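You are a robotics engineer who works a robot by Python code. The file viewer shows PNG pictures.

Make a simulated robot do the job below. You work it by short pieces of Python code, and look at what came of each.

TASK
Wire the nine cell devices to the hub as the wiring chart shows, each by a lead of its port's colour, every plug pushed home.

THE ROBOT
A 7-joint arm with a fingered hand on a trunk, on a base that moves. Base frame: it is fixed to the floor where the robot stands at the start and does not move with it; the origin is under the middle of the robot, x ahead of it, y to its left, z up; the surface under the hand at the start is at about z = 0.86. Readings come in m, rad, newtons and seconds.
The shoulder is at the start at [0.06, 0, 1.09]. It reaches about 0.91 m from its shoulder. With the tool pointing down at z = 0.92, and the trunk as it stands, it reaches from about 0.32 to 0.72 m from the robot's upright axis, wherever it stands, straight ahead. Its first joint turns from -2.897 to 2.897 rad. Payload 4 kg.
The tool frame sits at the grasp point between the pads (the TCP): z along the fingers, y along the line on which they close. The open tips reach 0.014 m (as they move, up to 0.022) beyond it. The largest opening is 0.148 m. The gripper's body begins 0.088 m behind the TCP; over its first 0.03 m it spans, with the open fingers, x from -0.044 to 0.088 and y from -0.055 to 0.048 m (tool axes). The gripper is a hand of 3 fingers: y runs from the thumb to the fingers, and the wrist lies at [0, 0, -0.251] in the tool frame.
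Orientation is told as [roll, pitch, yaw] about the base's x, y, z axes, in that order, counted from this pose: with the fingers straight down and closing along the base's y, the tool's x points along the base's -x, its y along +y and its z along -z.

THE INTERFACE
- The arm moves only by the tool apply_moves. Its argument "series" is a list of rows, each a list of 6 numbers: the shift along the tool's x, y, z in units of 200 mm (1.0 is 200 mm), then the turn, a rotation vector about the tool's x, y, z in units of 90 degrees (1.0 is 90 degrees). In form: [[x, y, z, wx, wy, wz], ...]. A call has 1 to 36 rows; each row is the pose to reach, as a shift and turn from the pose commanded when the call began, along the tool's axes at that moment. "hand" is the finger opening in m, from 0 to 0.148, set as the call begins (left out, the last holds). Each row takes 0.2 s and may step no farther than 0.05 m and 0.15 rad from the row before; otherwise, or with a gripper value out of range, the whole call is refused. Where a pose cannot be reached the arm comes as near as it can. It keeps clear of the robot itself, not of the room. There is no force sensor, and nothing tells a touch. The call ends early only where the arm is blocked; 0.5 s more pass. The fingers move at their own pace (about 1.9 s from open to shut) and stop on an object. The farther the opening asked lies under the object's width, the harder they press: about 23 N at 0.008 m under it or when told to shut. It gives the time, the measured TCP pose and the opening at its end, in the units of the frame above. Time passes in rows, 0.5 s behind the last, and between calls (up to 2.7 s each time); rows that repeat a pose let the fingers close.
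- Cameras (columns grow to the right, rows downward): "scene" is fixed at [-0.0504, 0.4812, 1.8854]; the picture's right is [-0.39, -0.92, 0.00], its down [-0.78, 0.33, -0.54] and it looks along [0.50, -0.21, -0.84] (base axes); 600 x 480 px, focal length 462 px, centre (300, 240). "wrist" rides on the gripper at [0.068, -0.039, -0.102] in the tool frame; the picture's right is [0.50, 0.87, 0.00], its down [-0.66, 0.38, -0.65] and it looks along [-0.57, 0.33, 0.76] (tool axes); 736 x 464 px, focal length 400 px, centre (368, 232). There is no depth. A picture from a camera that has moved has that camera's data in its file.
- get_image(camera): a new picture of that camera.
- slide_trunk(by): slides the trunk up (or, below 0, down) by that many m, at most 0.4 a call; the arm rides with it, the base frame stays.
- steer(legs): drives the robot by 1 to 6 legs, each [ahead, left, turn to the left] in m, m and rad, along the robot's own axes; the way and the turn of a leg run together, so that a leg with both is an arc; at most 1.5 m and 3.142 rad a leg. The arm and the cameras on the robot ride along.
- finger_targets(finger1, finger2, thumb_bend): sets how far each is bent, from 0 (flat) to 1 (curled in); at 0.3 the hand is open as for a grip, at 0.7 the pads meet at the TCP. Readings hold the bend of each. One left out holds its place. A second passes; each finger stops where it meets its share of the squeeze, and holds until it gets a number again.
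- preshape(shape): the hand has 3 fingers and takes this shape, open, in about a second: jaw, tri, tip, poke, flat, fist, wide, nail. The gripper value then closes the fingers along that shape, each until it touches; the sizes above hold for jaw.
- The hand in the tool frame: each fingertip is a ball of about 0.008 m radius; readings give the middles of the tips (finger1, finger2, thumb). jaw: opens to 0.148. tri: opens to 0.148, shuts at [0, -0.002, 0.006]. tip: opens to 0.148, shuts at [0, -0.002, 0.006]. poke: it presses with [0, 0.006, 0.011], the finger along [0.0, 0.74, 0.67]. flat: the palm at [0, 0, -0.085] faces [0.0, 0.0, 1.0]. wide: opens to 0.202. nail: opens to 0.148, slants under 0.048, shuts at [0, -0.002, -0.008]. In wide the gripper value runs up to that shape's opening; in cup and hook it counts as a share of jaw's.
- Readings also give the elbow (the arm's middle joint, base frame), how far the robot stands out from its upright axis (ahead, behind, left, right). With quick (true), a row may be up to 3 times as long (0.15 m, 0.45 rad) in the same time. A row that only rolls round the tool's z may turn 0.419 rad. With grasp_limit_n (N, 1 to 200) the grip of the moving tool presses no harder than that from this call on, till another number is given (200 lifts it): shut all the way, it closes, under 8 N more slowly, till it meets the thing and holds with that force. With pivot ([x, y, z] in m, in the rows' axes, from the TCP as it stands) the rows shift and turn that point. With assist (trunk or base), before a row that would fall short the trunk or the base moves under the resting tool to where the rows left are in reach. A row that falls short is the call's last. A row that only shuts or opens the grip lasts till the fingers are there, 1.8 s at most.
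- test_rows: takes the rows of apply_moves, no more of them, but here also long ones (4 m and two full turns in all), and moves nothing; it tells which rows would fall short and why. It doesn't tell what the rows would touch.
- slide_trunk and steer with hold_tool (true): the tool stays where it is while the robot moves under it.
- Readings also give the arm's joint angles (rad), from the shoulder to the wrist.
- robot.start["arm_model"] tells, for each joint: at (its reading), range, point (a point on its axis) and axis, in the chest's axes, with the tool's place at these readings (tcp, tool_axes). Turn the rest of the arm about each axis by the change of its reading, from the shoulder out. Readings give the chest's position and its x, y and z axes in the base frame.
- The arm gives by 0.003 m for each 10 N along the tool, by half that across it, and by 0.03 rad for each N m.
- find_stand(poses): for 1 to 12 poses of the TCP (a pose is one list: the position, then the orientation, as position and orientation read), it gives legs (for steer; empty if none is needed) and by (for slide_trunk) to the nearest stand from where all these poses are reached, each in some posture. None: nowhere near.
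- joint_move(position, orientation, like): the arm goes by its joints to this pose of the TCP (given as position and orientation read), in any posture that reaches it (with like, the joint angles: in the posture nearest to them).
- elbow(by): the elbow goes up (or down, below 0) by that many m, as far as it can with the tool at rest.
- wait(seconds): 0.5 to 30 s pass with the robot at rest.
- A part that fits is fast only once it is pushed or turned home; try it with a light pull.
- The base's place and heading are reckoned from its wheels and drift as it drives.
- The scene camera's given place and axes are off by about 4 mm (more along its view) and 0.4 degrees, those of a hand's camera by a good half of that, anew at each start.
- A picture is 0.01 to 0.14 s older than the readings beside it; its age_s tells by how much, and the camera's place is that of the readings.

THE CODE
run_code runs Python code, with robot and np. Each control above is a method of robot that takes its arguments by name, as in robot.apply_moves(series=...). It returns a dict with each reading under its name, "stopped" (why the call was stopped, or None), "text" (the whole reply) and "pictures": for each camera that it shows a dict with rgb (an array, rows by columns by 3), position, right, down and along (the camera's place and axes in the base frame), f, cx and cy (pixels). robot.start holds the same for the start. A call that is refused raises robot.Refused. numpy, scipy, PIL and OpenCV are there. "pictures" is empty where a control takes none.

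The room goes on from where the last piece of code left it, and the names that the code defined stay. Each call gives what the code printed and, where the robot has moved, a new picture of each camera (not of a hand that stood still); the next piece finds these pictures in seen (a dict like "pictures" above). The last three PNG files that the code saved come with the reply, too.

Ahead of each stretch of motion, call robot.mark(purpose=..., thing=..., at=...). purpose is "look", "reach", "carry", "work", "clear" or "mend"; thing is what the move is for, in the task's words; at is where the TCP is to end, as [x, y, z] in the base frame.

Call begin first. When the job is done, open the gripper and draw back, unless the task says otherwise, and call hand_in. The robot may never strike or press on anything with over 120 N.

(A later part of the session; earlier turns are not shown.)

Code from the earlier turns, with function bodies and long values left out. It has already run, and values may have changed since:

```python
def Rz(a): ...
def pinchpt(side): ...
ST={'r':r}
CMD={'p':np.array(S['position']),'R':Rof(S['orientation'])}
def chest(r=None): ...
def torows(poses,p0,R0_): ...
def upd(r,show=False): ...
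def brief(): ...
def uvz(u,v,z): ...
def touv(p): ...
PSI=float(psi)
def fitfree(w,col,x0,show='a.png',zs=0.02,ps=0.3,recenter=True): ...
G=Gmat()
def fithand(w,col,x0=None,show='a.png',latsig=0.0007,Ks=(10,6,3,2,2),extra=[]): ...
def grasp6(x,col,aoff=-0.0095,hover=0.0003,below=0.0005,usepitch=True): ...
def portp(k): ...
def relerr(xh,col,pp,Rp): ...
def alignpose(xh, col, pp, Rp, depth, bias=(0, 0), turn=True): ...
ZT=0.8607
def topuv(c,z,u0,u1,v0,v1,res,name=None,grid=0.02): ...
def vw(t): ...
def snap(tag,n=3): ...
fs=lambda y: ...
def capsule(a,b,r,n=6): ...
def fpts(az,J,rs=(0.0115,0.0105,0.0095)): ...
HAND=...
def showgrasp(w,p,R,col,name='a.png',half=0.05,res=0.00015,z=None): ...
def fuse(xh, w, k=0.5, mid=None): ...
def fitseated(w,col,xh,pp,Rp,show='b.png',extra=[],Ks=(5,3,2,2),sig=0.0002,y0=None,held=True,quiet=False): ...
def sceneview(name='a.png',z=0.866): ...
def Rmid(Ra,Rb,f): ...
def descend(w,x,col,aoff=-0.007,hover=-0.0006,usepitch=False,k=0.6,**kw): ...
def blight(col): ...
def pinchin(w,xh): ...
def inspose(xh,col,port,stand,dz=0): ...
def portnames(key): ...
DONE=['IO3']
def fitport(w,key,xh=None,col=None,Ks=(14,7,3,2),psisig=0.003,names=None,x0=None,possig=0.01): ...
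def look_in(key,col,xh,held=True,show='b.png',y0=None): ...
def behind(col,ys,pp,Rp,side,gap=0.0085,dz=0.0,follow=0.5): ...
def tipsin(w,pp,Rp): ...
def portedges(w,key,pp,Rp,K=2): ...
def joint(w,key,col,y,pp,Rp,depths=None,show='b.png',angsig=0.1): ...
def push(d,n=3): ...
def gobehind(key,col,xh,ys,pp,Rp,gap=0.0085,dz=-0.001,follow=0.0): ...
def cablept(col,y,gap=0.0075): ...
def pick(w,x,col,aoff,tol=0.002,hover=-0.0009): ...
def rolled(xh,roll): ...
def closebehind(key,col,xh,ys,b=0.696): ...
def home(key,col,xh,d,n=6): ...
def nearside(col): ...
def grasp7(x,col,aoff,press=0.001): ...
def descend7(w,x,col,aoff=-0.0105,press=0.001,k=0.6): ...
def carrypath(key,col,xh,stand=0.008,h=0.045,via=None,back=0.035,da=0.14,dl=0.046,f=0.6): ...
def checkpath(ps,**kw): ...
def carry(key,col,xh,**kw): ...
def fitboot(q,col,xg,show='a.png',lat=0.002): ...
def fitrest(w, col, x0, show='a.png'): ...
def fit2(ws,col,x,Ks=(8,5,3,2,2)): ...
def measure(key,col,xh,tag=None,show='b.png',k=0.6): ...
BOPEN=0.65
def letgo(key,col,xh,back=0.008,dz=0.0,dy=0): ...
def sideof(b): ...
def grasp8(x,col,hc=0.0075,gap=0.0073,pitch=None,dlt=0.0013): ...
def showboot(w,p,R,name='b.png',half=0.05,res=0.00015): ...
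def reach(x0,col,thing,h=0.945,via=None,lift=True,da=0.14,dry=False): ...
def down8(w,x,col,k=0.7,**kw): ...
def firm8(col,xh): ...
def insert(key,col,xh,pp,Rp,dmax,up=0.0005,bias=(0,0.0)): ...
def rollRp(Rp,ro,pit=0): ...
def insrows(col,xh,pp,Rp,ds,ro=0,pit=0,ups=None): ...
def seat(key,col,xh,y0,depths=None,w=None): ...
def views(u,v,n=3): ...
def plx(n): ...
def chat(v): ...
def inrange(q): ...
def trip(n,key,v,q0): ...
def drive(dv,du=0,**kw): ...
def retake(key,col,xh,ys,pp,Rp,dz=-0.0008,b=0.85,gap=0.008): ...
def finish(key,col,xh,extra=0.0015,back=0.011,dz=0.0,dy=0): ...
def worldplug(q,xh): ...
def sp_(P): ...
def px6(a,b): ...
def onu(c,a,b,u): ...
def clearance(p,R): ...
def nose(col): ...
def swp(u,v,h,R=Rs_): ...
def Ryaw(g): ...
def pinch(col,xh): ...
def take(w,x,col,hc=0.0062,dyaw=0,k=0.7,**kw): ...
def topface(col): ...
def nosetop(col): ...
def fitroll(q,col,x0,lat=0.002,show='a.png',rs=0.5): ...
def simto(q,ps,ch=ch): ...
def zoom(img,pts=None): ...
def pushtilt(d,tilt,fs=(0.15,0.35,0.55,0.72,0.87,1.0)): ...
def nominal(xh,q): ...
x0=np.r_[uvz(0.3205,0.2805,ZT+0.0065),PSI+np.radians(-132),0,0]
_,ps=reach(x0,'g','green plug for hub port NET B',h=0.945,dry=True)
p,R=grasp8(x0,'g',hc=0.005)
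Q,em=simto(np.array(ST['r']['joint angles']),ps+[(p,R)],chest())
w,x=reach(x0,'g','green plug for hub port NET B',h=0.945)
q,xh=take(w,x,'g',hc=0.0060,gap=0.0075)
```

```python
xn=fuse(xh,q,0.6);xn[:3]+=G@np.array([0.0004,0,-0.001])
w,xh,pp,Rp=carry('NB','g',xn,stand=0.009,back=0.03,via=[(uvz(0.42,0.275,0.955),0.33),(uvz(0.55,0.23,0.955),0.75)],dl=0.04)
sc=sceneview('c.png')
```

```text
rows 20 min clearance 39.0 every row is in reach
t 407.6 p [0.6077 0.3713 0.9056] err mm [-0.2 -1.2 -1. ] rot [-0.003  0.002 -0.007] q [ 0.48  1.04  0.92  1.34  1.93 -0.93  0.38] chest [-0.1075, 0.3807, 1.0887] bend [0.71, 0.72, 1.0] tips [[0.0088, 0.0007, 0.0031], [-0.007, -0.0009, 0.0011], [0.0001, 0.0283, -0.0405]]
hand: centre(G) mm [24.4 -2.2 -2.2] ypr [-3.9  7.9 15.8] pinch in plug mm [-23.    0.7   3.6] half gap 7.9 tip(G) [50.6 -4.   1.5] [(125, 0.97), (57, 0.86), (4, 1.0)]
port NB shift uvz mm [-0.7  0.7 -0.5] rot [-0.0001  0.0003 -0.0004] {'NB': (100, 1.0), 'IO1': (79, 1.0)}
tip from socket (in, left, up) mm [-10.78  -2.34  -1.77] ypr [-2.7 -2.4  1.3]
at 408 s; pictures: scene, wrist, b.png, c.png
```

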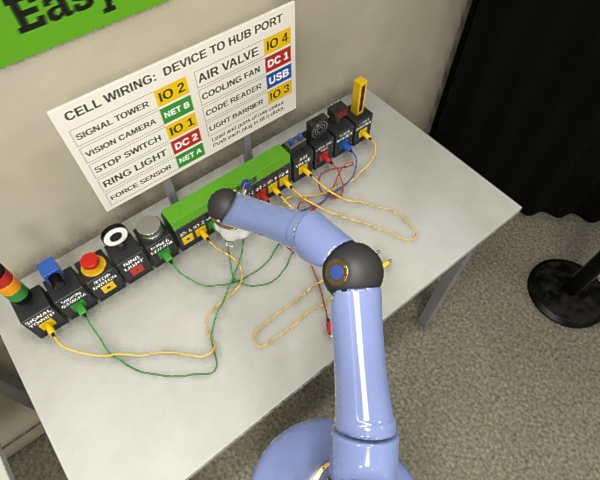

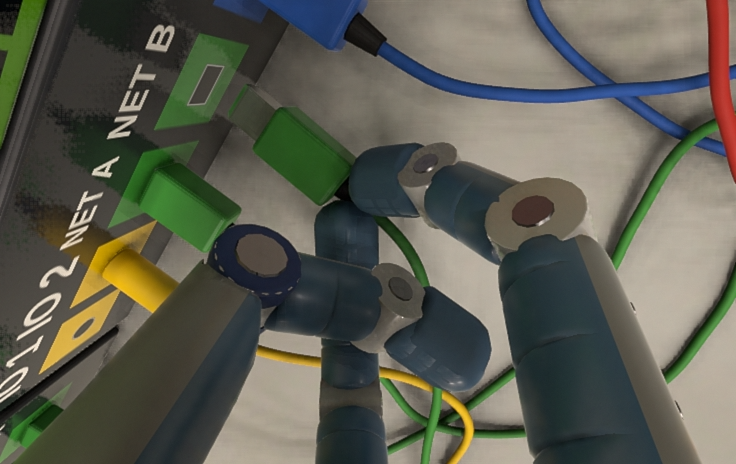

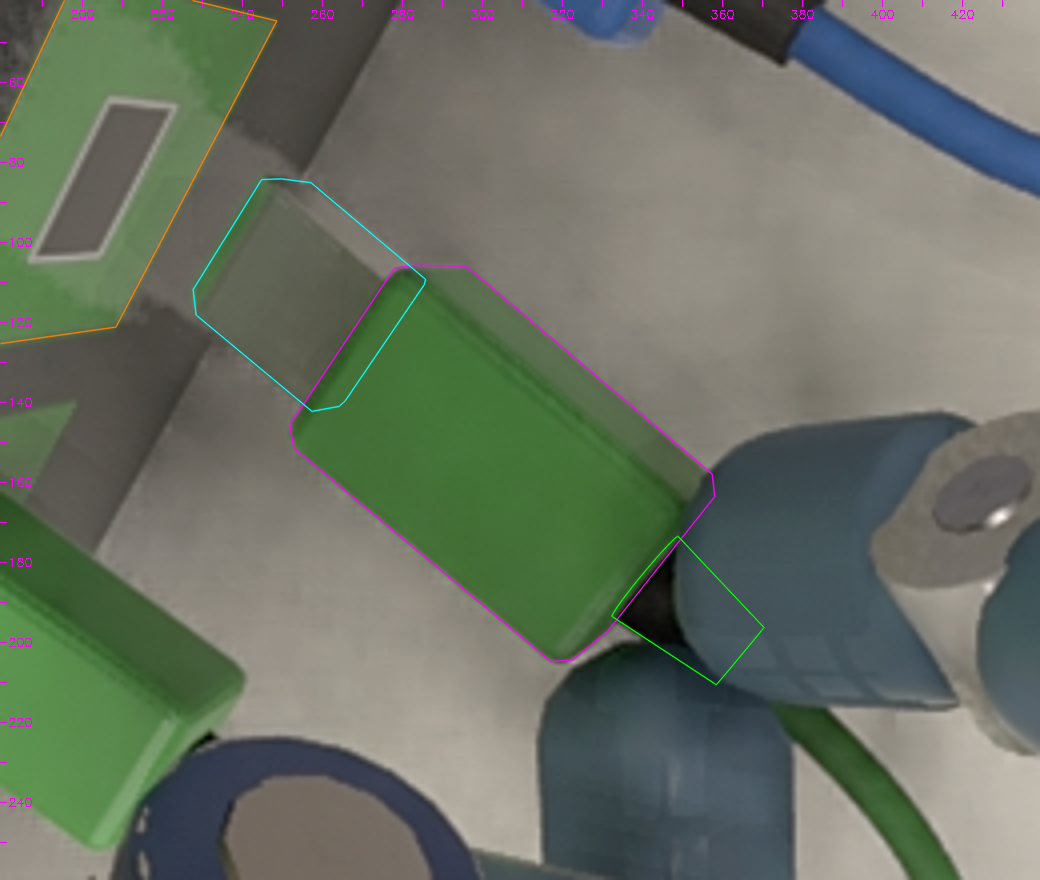

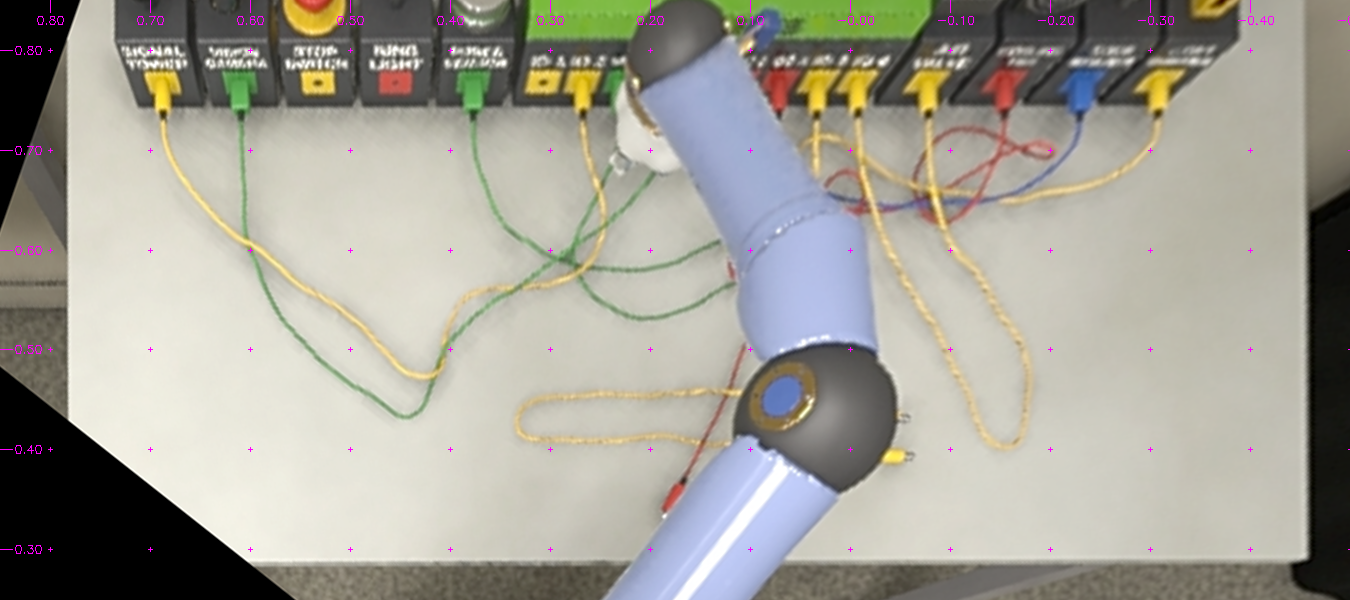

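```python
def nbclear(P,R,key):
    q=(np.vstack([HAND['f1'],HAND['f2']])@R.T+P-portp(key))@Rz(PSI)
    e=np.stack([np.maximum(q[:,0],-0.028-q[:,0]),abs(q[:,1])-0.0085,abs(q[:,2])-0.007],1);d1=np.linalg.norm(np.maximum(e,0),axis=1).min()
    m=(q[:,0]<-0.028)&(q[:,0]>-0.08);d2=(np.hypot(q[m,1],q[m,2])-0.003).min()
    return round(d1*1e3,1),round(d2*1e3,1)
xh[5]=np.radians(15.0)
P,Rr=alignpose(xh,'g',pp,Rp,0.0128+0.005);print(nbclear(P,Rr,'NA'),nbclear(P,Rr,'USB'))
insert('NB','g',xh,pp,Rp,0.0140,up=0.0007)
w,ys,pp,Rp=seat('NB','g',xh,[(0.007,0.0),(0.010,0.03),(0.0127,0)]);print('cable',(cablept('g',ys)*1e3).round(1))
```

```text
(np.float64(8.8), np.float64(-2.5)) (np.float64(6.0), np.float64(6.4))
clearance {'f1': 30.5, 'f2': 32.8, 'th': 17.0, 'cam': 36.7, 'palm': 26.1}
rows 6 min clearance 17.0 every row is in reach
t 409.2 p [0.6266 0.3787 0.9082] err mm [-4.7 -0.3  1.2] rot [-0.001  0.008 -0.002] q [ 0.45  1.08  0.93  1.27  1.91 -0.9   0.32] chest [-0.1074, 0.3808, 1.0891] bend [0.7, 0.71, 1.0] tips [[0.0093, 0.0045, 0.0031], [-0.0067, 0.0025, 0.0025], [0.0003, 0.0287, -0.0427]]
port NB shift uvz mm [-0.6 -1.   0.9] rot [-0.      0.      0.0001] {'NB': (58, 1.0)}
seated: depth mm 7.4 of 12.7 off [-0. -0.] ypr [ 1.7 -0.9 -0. ] pinch in plug [-22.5   0.3   4.8] [(116, 0.97), (33, 0.82), (4, 0.75)]
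joint: depth 7.49 off [-0.01 -0.02] ypr [ 1.6 -0.7  0.2] port shift [-0.1 -0.1  0.2] cost 16.8 [116, 33, 4] {'NB': 85}
tips [[-41.6, -8.8, 6.6], [-41.2, 7.1, 3.9]]
cable [-40.3  -1.1   0.5]
at 409 s; pictures: scene, wrist, b.png
```

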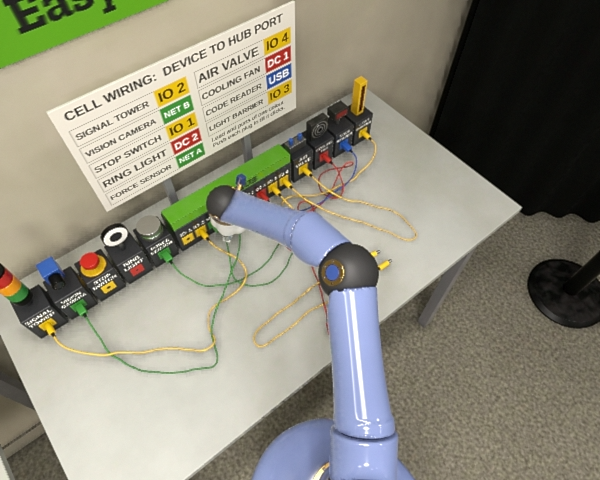

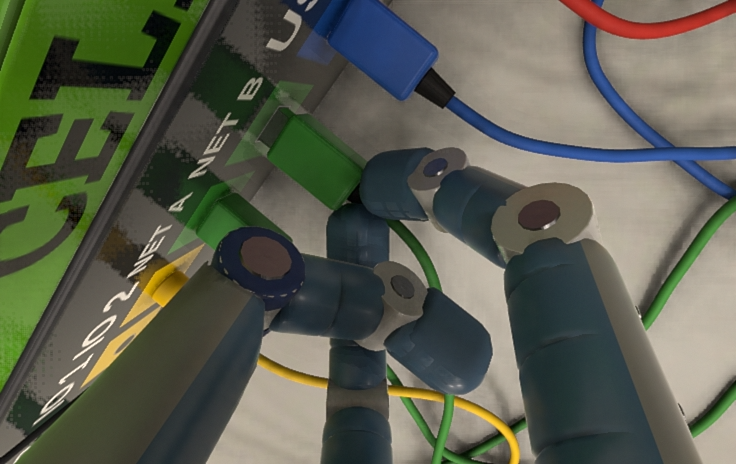

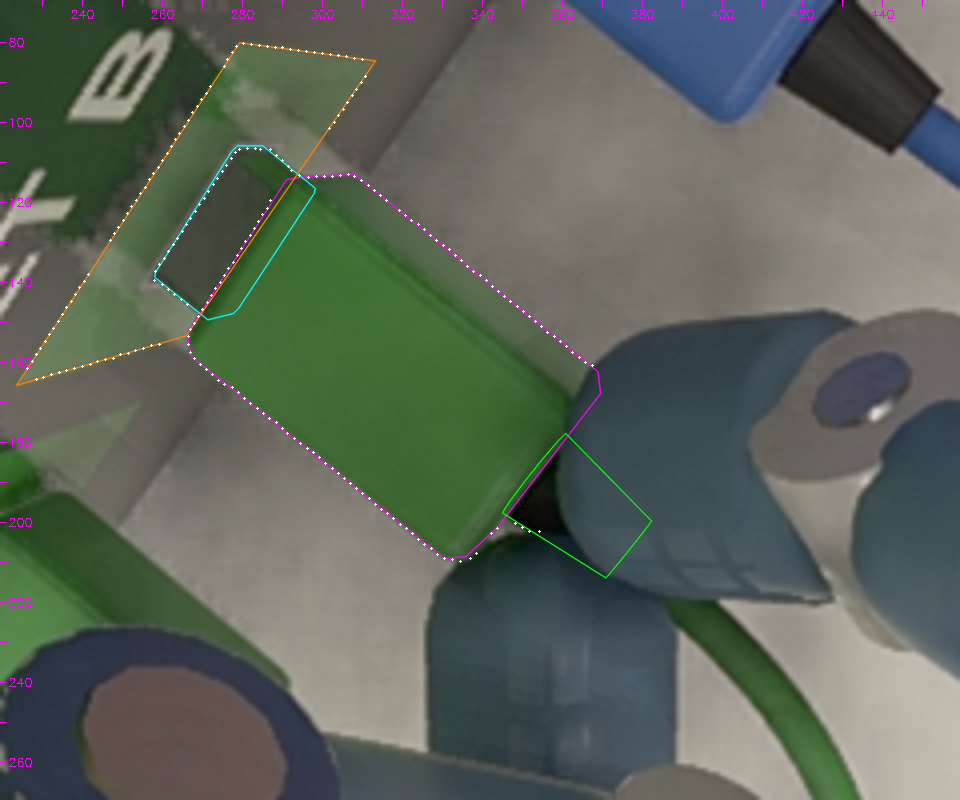

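```python
w,ys,pp,Rp=home('NB','g',xh,[0.0098,0.0007,0.0012],5)
```

```text
t 410.7 p [0.6369 0.3812 0.9096] err mm [-3.7 -1.1  1.3] rot [-0.002  0.01  -0.004] q [ 0.43  1.1   0.93  1.22  1.92 -0.93  0.29] chest [-0.1076, 0.3807, 1.0891] bend [0.69, 0.71, 1.0] tips [[0.0096, 0.0057, 0.0035], [-0.0074, 0.0065, 0.0026], [0.0, 0.0278, -0.0395]]
port NB shift uvz mm [-0.3 -0.4 -0. ] rot [-0.      0.     -0.0001] {'NB': (65, 0.98)}
seated: depth mm 12.1 of 12.7 off [-0.1 -0. ] ypr [ 3.5 -1.4  1.9] pinch in plug [-21.5   1.4   4.5] [(73, 0.92), 0, 0]
joint: depth 12.07 off [-0.1  -0.02] ypr [ 3.  -1.4  2.9] port shift [-0.1 -0.1  0.2] cost 14.5 [74, 0, 1] {'NB': 92}
tips [[-34.6, -9.1, 7.0], [-36.9, 7.4, 3.4]]
cable [-35.7  -2.    0.8]
at 411 s; pictures: scene, wrist, b.png
```

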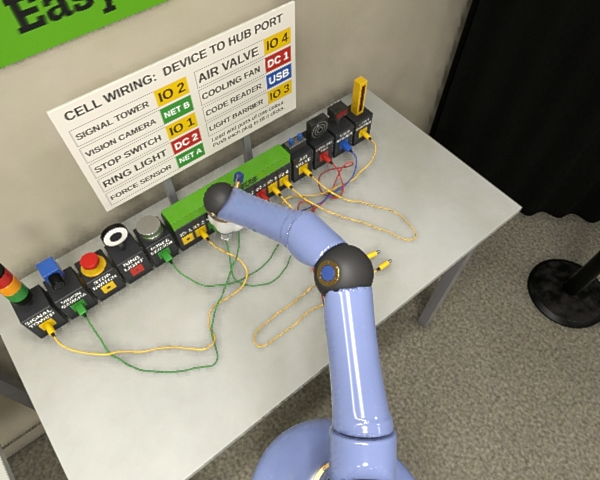

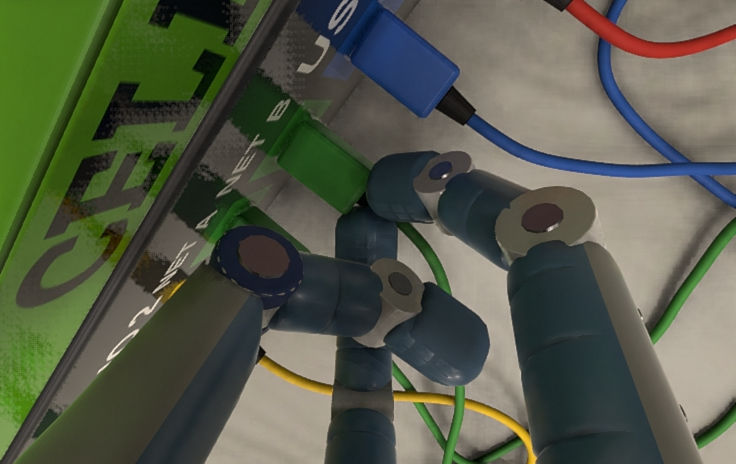

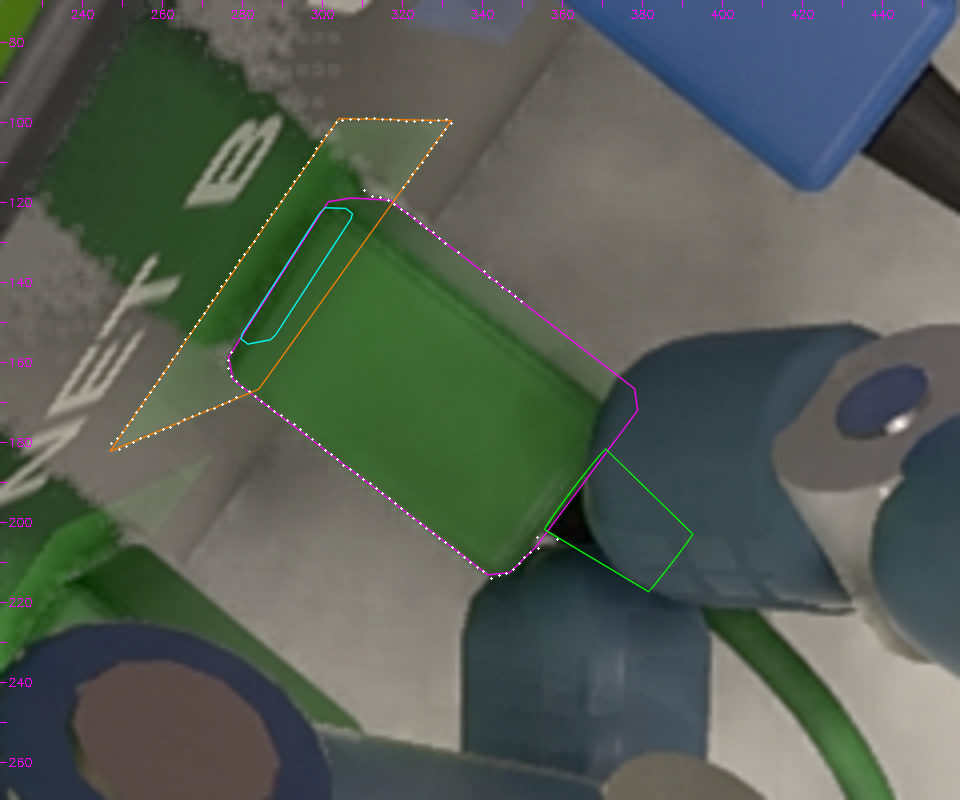

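```python
push([0.0015,0.0015,-0.0004],1)
w,ys,pp,Rp=finish('NB','g',xh,extra=0,back=0.011,dz=-0.0015)
sc=sceneview('c.png')
```

```text
t 411.3 p [0.6358 0.3817 0.9089] err mm [-5.8 -2.4  1. ] rot [-0.003  0.009 -0.003] q [ 0.42  1.1   0.92  1.21  1.92 -0.93  0.3 ] chest [-0.1088, 0.3807, 1.0891] bend [0.69, 0.71, 1.0] tips [[0.0093, 0.0066, 0.0039], [-0.0063, 0.0063, 0.0012], [0.0, 0.0278, -0.0395]]
t 412.1 p [0.6308 0.3806 0.907 ] err mm [-0.2 -0.6  0.7] rot [-0.     0.001 -0.   ] q [ 0.44  1.08  0.92  1.26  1.91 -0.9   0.32] chest [-0.106, 0.3811, 1.0905] bend [0.7, 0.72, 1.0] tips [[0.0087, 0.0023, 0.0027], [-0.006, 0.0015, 0.0006], [0.0, 0.0277, -0.0405]]
t 413.2 p [0.6303 0.381  0.907 ] err mm [-0.7 -0.2  0.7] rot [-0.001  0.002 -0.001] q [ 0.45  1.08  0.92  1.26  1.91 -0.9   0.32] chest [-0.1063, 0.3811, 1.0905] bend [0.65, 0.65, 1.0] tips [[0.0142, 0.0092, 0.0067], [-0.0147, 0.0084, 0.0059], [0.0, 0.0277, -0.0405]]
port NB shift uvz mm [0.4 0.9 0.5] rot [-0.      0.0001 -0.0003] {'NB': (68, 0.99)}
seated: depth mm 12.4 of 12.7 off [0. 0.] ypr [-0.9  2.3  1.5] pinch in plug [-27.9   0.2   0.5] [(103, 0.95), 0, (37, 0.76)]
joint: depth 12.45 off [0.04 0.02] ypr [-0.8  2.1  1.7] port shift [-0. -0. -0.] cost 16.6 [103, 0, 37] {'NB': 57}
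tips [[-41.1, -13.2, 1.9], [-42.8, 15.0, -4.2]]
at 413 s; pictures: scene, wrist, b.png, c.png
```

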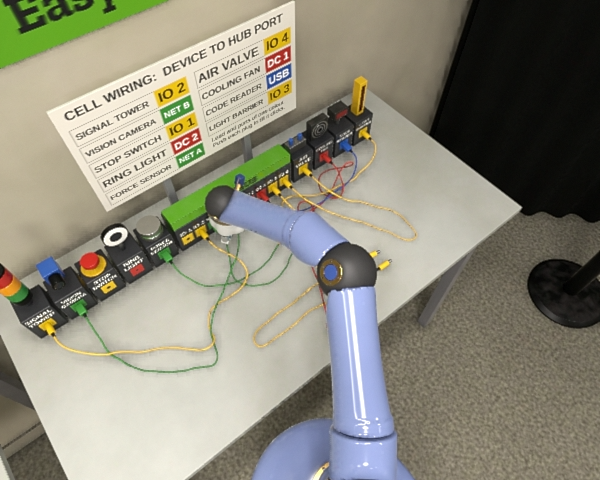

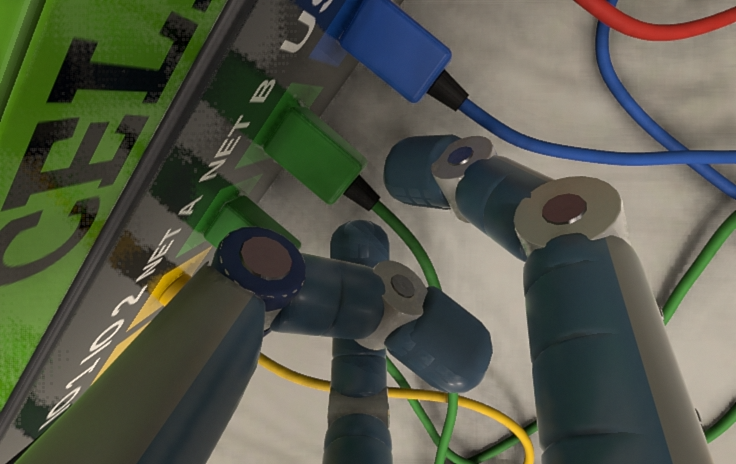

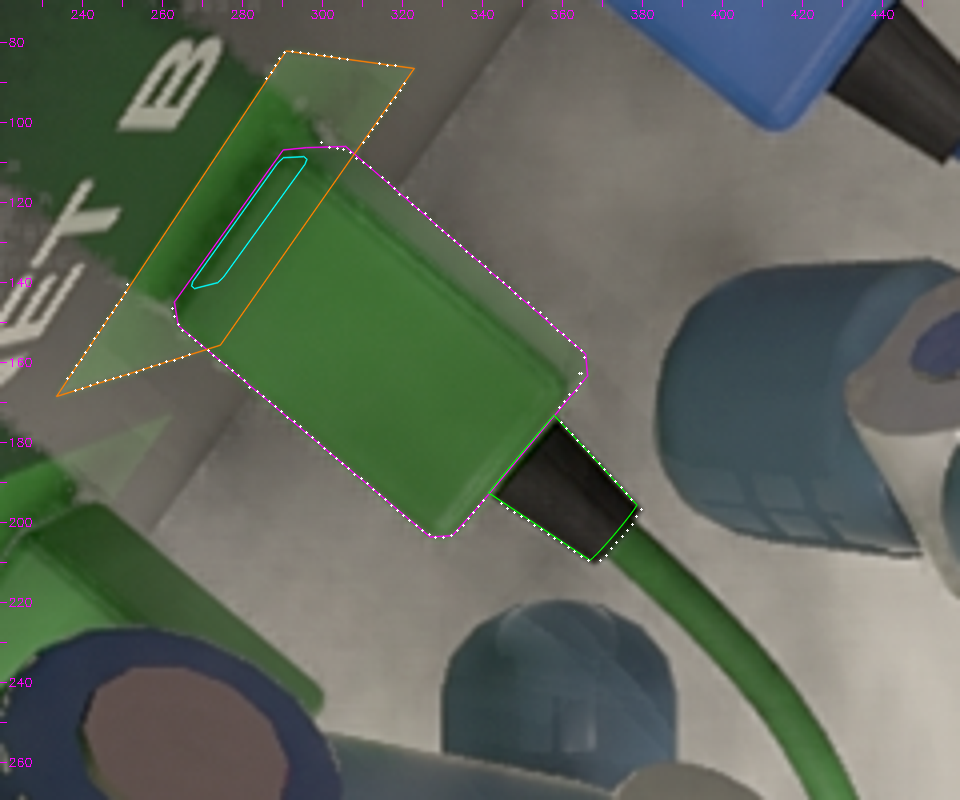

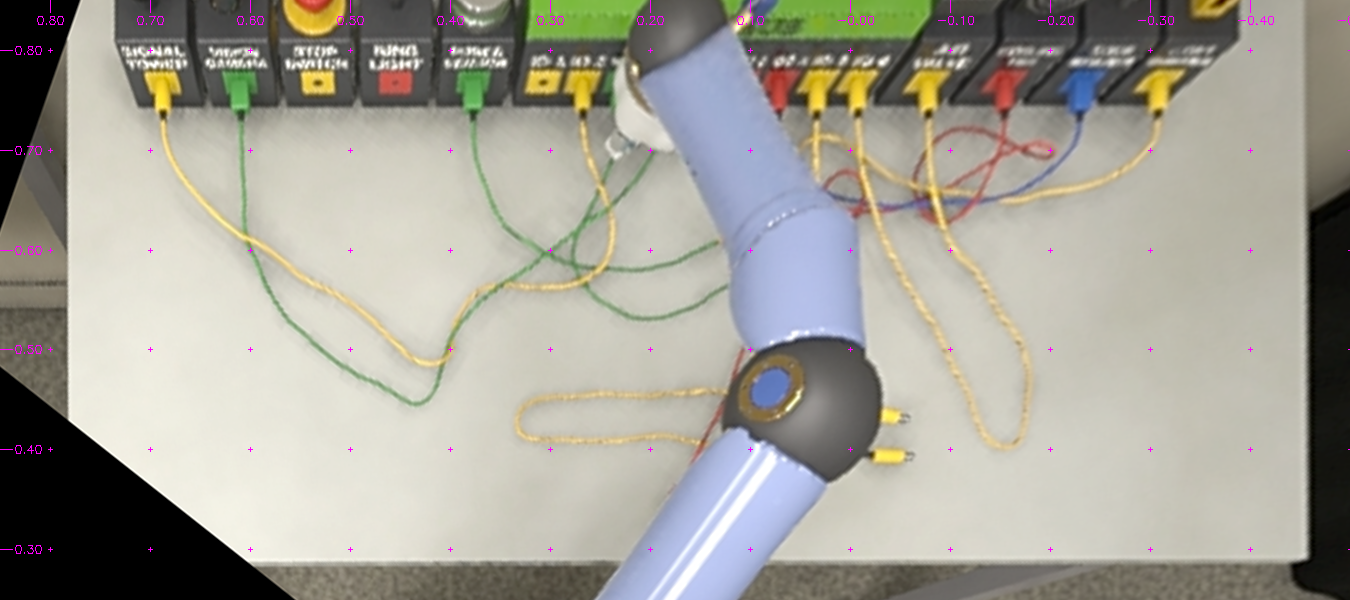

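```python
DONE.append('NB')
w,x=reach(plx('YB1'),'y','yellow plug for the stop switch',h=0.955);print(touv(x[:3]),np.degrees(x[3]-PSI))
x2=fitfree(w,'y',plx('YB2'),zs=0.001,ps=0.02,show='c.png',recenter=False);print(touv(x2[:3]),np.degrees(x2[3]-PSI))
```

```text
rows 16 min clearance 22.4 every row is in reach
t 416.8 p [0.4237 0.1141 0.9055] err mm [-0.   0.4  0.6] rot [-0.001  0.001 -0.004] q [ 0.8   0.74  0.6   1.68  2.15 -0.9   1.76] chest [-0.107, 0.3797, 1.0904] bend [0.65, 0.65, 1.0] tips [[0.0147, 0.0079, 0.0062], [-0.0147, 0.0084, 0.0059], [0.0002, 0.0283, -0.0391]]
plug y [0.4252 0.0813 0.8671] above rest mm -0.5 yaw -1.515 pitch,roll deg [-0.2 -0. ] [(100, 1.0), (37, 0.89), (31, 1.0)]
[ 0.4317 -0.0332  0.8671] -101.99938979036195
plug y [0.3861 0.0668 0.8676] above rest mm -0.0 yaw -1.352 pitch,roll deg [ 0. -0.] [(41, 1.0), 0, (36, 0.83)]
[ 0.3901 -0.0369  0.8676] -92.70042790876997
at 417 s; pictures: scene, wrist, a.png, b.png, c.png
```

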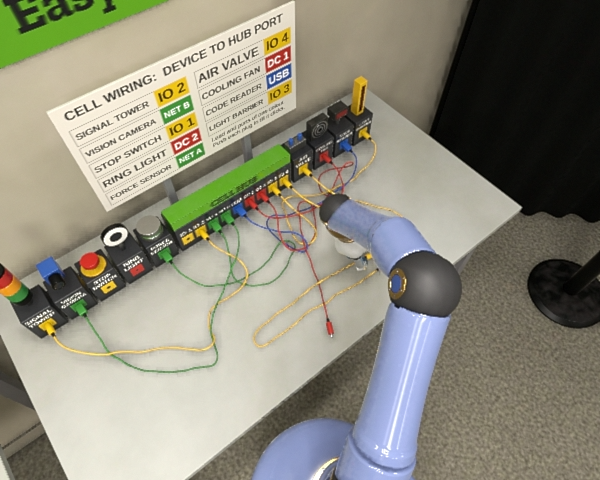

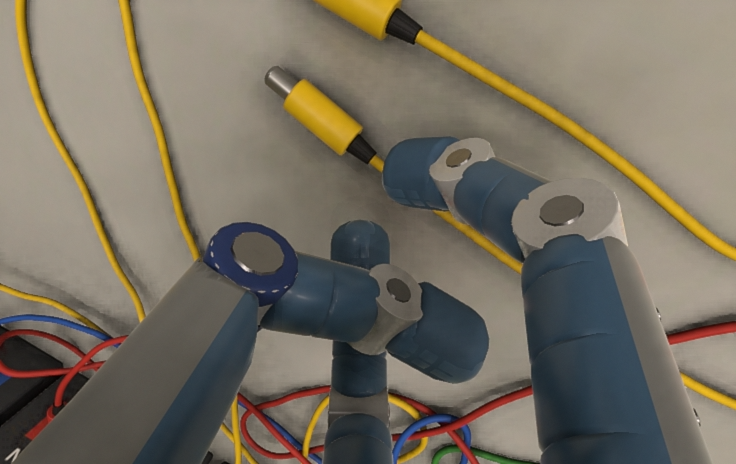

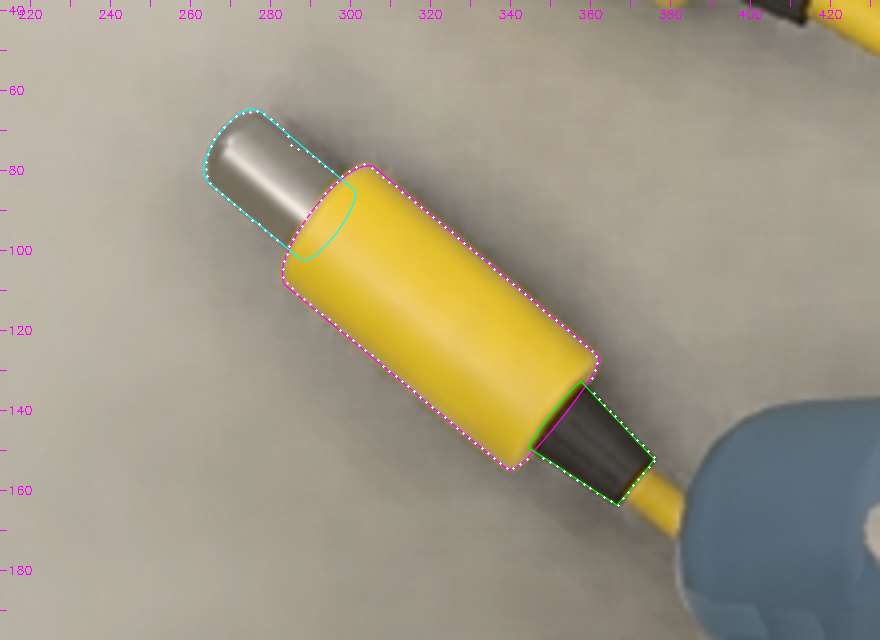

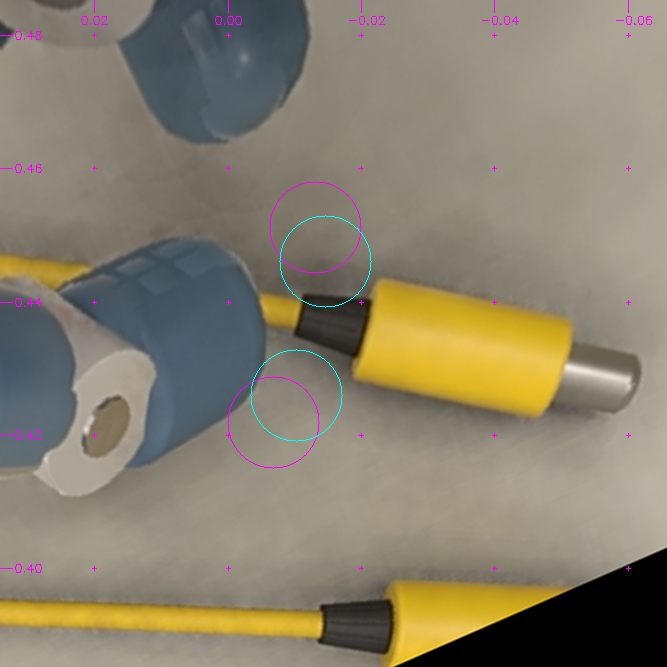

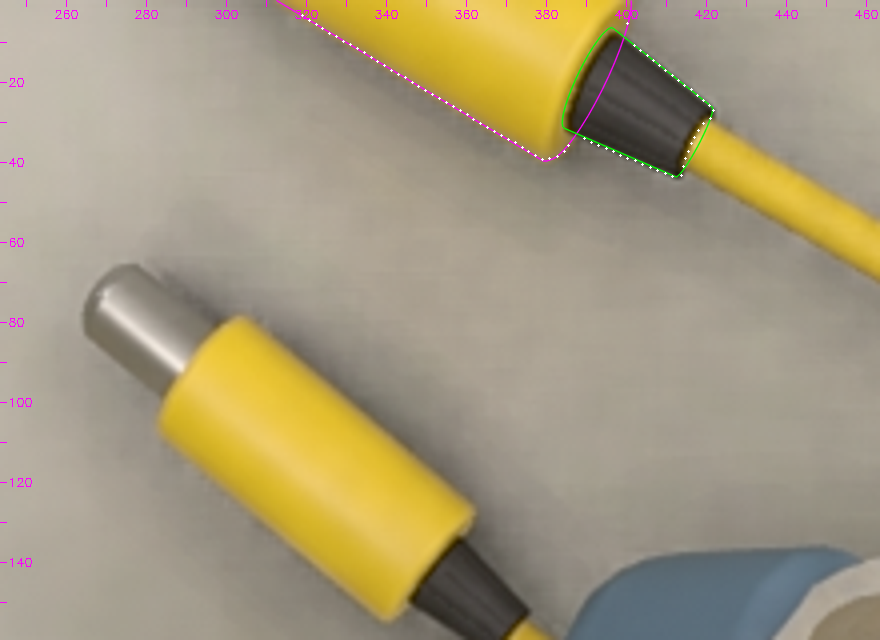

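```python
q,xh=take(w,x,'y',hc=0.0055)
```

```text
rows 4 min clearance 246.5 every row is in reach
t 418.1 p [0.4254 0.1002 0.8764] err mm [-0.6  1.2  2.6] rot [-0.003  0.003  0.005] q [ 0.78  0.81  0.55  1.63  2.13 -0.89  1.82] chest [-0.1072, 0.3799, 1.0905] bend [0.66, 0.66, 1.0] tips [[0.0151, 0.0082, 0.0049], [-0.0146, 0.009, 0.005], [0.0002, 0.0283, -0.0391]]
hand: centre(G) mm [19.5  0.3 -7.6] ypr [ 0.1  8.4 -0. ] pinch in plug mm [-24.4  -0.5   2.6] half gap 14.8 tip(G) [45.   0.3 -3.9] [(115, 1.0), (44, 0.95), (26, 1.0)]
first contact at [-21.5  -0.2   2.6]
weak [[0.0091, 0.0032, 0.003], [-0.0088, 0.0018, 0.0021]]
t 420.2 p [0.4264 0.1002 0.8753] err mm [0.4 1.2 1.5] rot [-0.003  0.003  0.003] q [ 0.78  0.81  0.55  1.63  2.13 -0.89  1.82] chest [-0.1069, 0.3797, 1.0904] bend [0.71, 0.72, 1.0] tips [[0.0091, -0.0001, 0.0023], [-0.0075, -0.0007, 0.0011], [-0.0001, 0.0262, -0.0429]]
hand: centre(G) mm [23.1 -1.6 -0.4] ypr [-0.6  7.2 -0. ] pinch in plug mm [-21.8   0.6   1.9] half gap 8.3 tip(G) [48.6 -1.9  2.8] [(115, 0.97), (44, 1.0), (3, 0.33)]
at 420 s; pictures: scene, wrist, a.png
```

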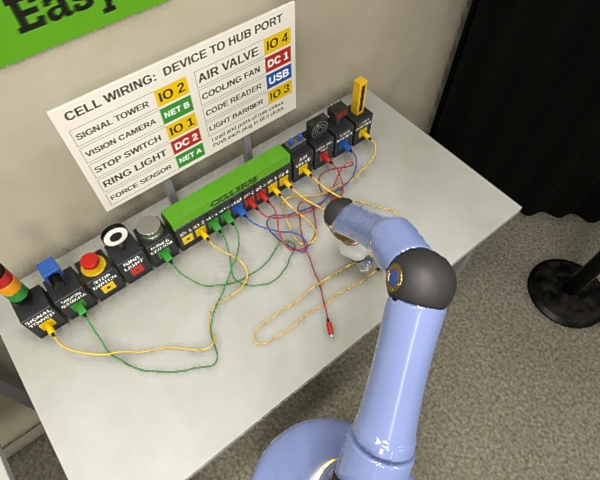

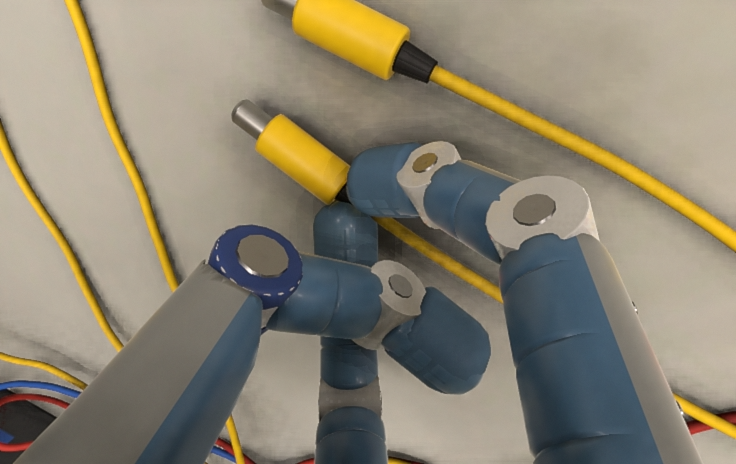

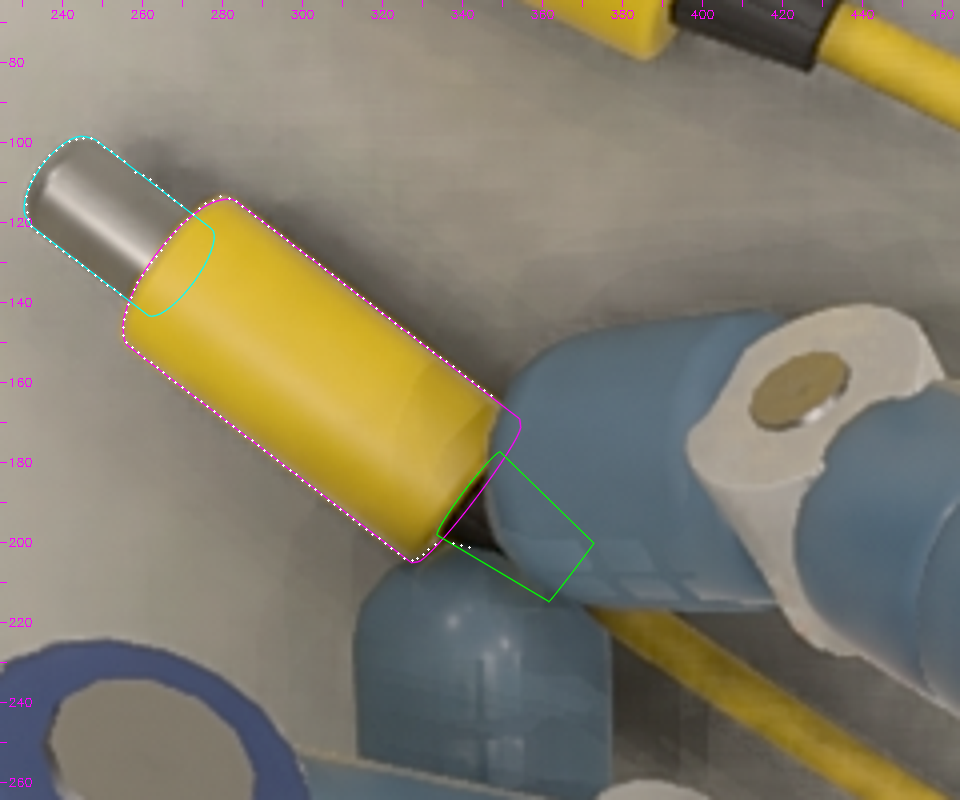

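```python
w,xh,pp,Rp=carry('SS','y',nominal(xh,q),stand=0.008,back=0.028,via=[(uvz(0.53,0.05,0.955),0.3),(uvz(0.62,0.22,0.965),0.7),(uvz(0.64,0.42,0.955),0.95)])
sc=sceneview('c.png')
```

```text
rows 20 min clearance 38.2 every row is in reach
t 424.7 p [0.5223 0.6943 0.9064] err mm [-0.8  1.2  0.6] rot [-0.001  0.003  0.003] q [-0.    1.06  0.97  1.34  1.95 -0.95  0.92] chest [-0.1069, 0.3798, 1.0907] bend [0.71, 0.72, 1.0] tips [[0.0091, -0.0001, 0.0023], [-0.0075, -0.0007, 0.0011], [-0.0003, 0.028, -0.043]]
hand: centre(G) mm [24.8  0.3 -3.3] ypr [-0.8  8.5 -0. ] pinch in plug mm [-23.   -1.4   5.5] half gap 8.3 tip(G) [50.2 -0.1  0.5] [(112, 0.96), (44, 0.77), (4, 1.0)]
port SS shift uvz mm [-0.7  0.  -0.1] rot [-0.     -0.      0.0002] {'SS': (94, 1.0)}
tip from socket (in, left, up) mm [-8.9   0.72  1.24] ypr [-0.1 -0.6 -0.1]
at 425 s; pictures: scene, wrist, b.png, c.png
```

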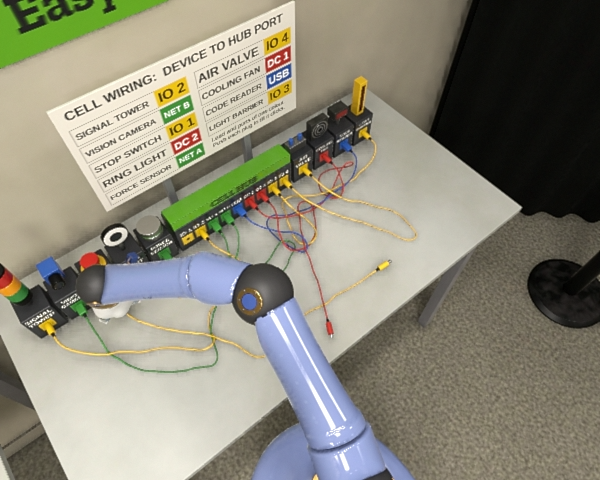

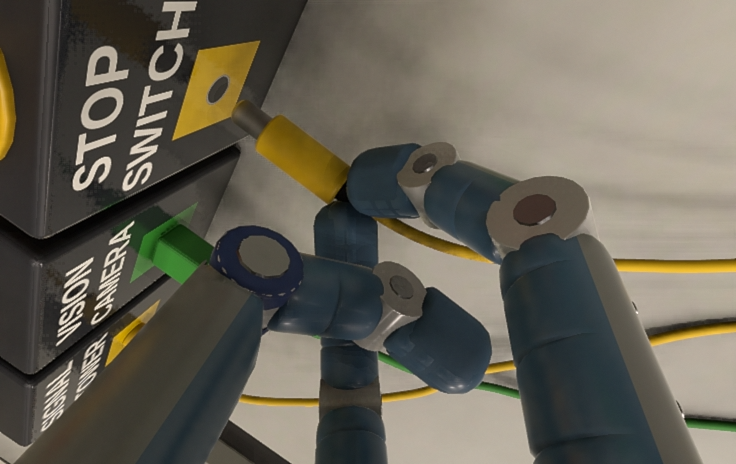

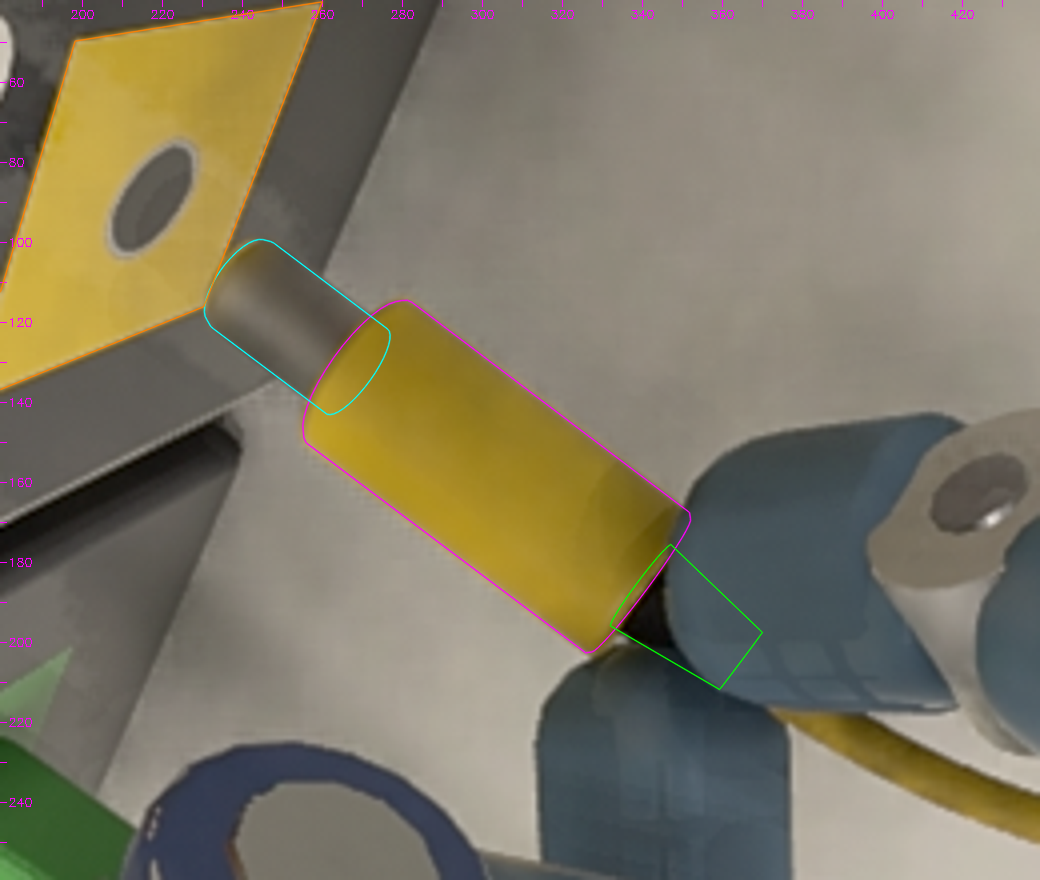

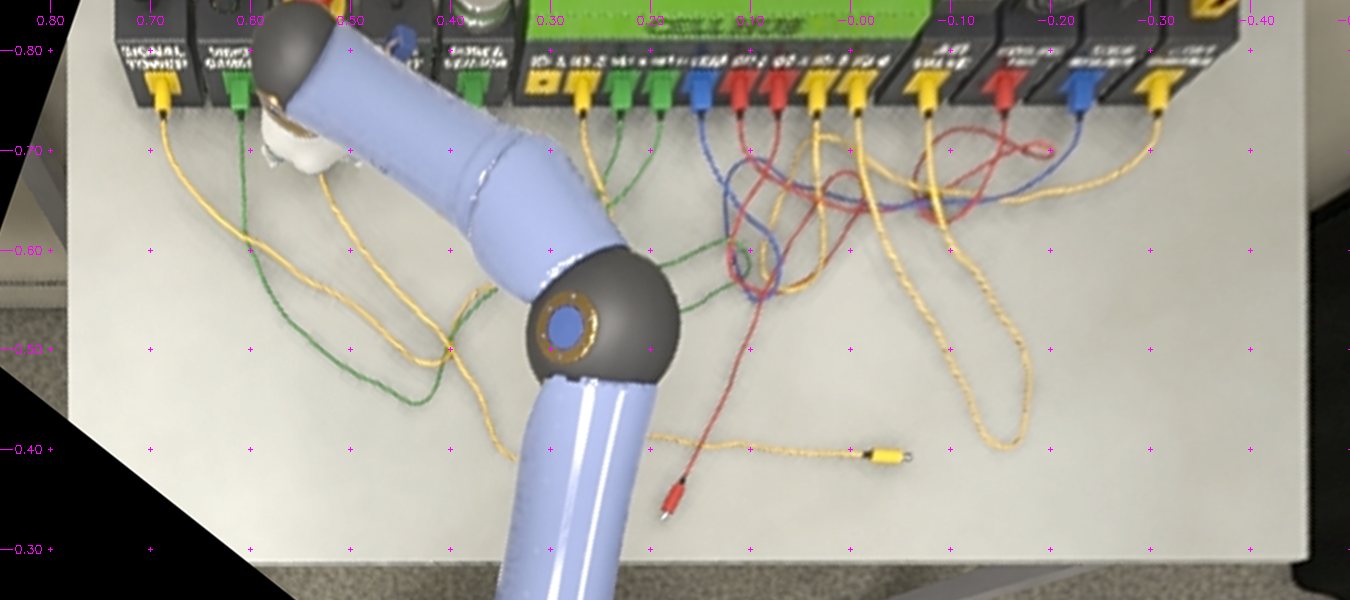

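```python
insert('SS','y',xh,pp,Rp,0.0105,up=0.0005)
w,ys,pp,Rp=seat('SS','y',xh,[(0.006,0.0),(0.006,0.09),(0.002,0)]);print('cable',(cablept('y',ys)*1e3).round(1))
if ys[0]>0.0052:
    upd(robot.finger_targets(finger1=BOPEN,finger2=BOPEN));brief()
    w,ys,pp,Rp=seat('SS','y',xh,[(0.006,0.05),(0.006,0.12)])
    print('cable',(cablept('y',ys)*1e3).round(1),'first contact would be',(Rp.T@(pinchpt(0.0103)-pp)*1e3).round(1))
```

```text
clearance {'f1': 34.3, 'f2': 34.7, 'th': 19.3, 'cam': 44.7, 'palm': 45.7}
rows 6 min clearance 19.3 every row is in reach
t 426.1 p [0.5394 0.6967 0.9062] err mm [-2.6 -0.6  1.6] rot [-0.001  0.002  0.001] q [-0.03  1.1   0.96  1.25  1.95 -0.96  0.87] chest [-0.1075, 0.3797, 1.0907] bend [0.71, 0.72, 1.0] tips [[0.0084, 0.0018, 0.0024], [-0.0059, 0.0011, 0.0008], [-0.0003, 0.028, -0.043]]
port SS shift uvz mm [-1.  -0.7  0.9] rot [-0.      0.0001  0.0002] {'SS': (71, 1.0)}
seated: depth mm 6.2 of 11.8 off [0. 0.] ypr [-2.1  5.7 -0. ] pinch in plug [-21.   -2.2   8.2] [(100, 0.92), (28, 0.61), 0]
joint: depth 6.07 off [0.02 0.03] ypr [-1.9  5.5 -0. ] port shift [ 0.1  0.1 -0.1] cost 24.6 [100, 28, 0] {'SS': 105}
tips [[-41.2, -7.9, 3.4], [-41.3, 6.4, 5.1]]
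cable [-40.8   1.3  -3.9]
t 427.4 p [0.5407 0.6966 0.906 ] err mm [-1.3 -0.7  1.4] rot [ 0.001 -0.003  0.   ] q [-0.03  1.1   0.96  1.24  1.95 -0.96  0.87] chest [-0.1069, 0.3798, 1.0907] bend [0.65, 0.65, 1.0] tips [[0.0149, 0.0078, 0.0052], [-0.0149, 0.0078, 0.0065], [0.0007, 0.0279, -0.0407]]
port SS shift uvz mm [-0.1  0.5  0.2] rot [ 0.      0.0001 -0.0001] {'SS': (71, 1.0)}
seated: depth mm 6.1 of 11.8 off [-0. -0.] ypr [-0.8  6.2 -0. ] pinch in plug [-23.9  -0.6   2.7] [(112, 0.96), (28, 0.68), (27, 0.52)]
joint: depth 6.00 off [-0.01  0.  ] ypr [-0.7  5.9 -0. ] port shift [ 0.1  0.1 -0.1] cost 26.1 [112, 28, 27] {'SS': 104}
tips [[-43.7, -15.0, -1.3], [-43.6, 14.8, -2.4]]
cable [-40.9   0.5  -4.2] first contact would be [-41.9  -0.1  -1.3]
at 427 s; pictures: scene, wrist, b.png
```

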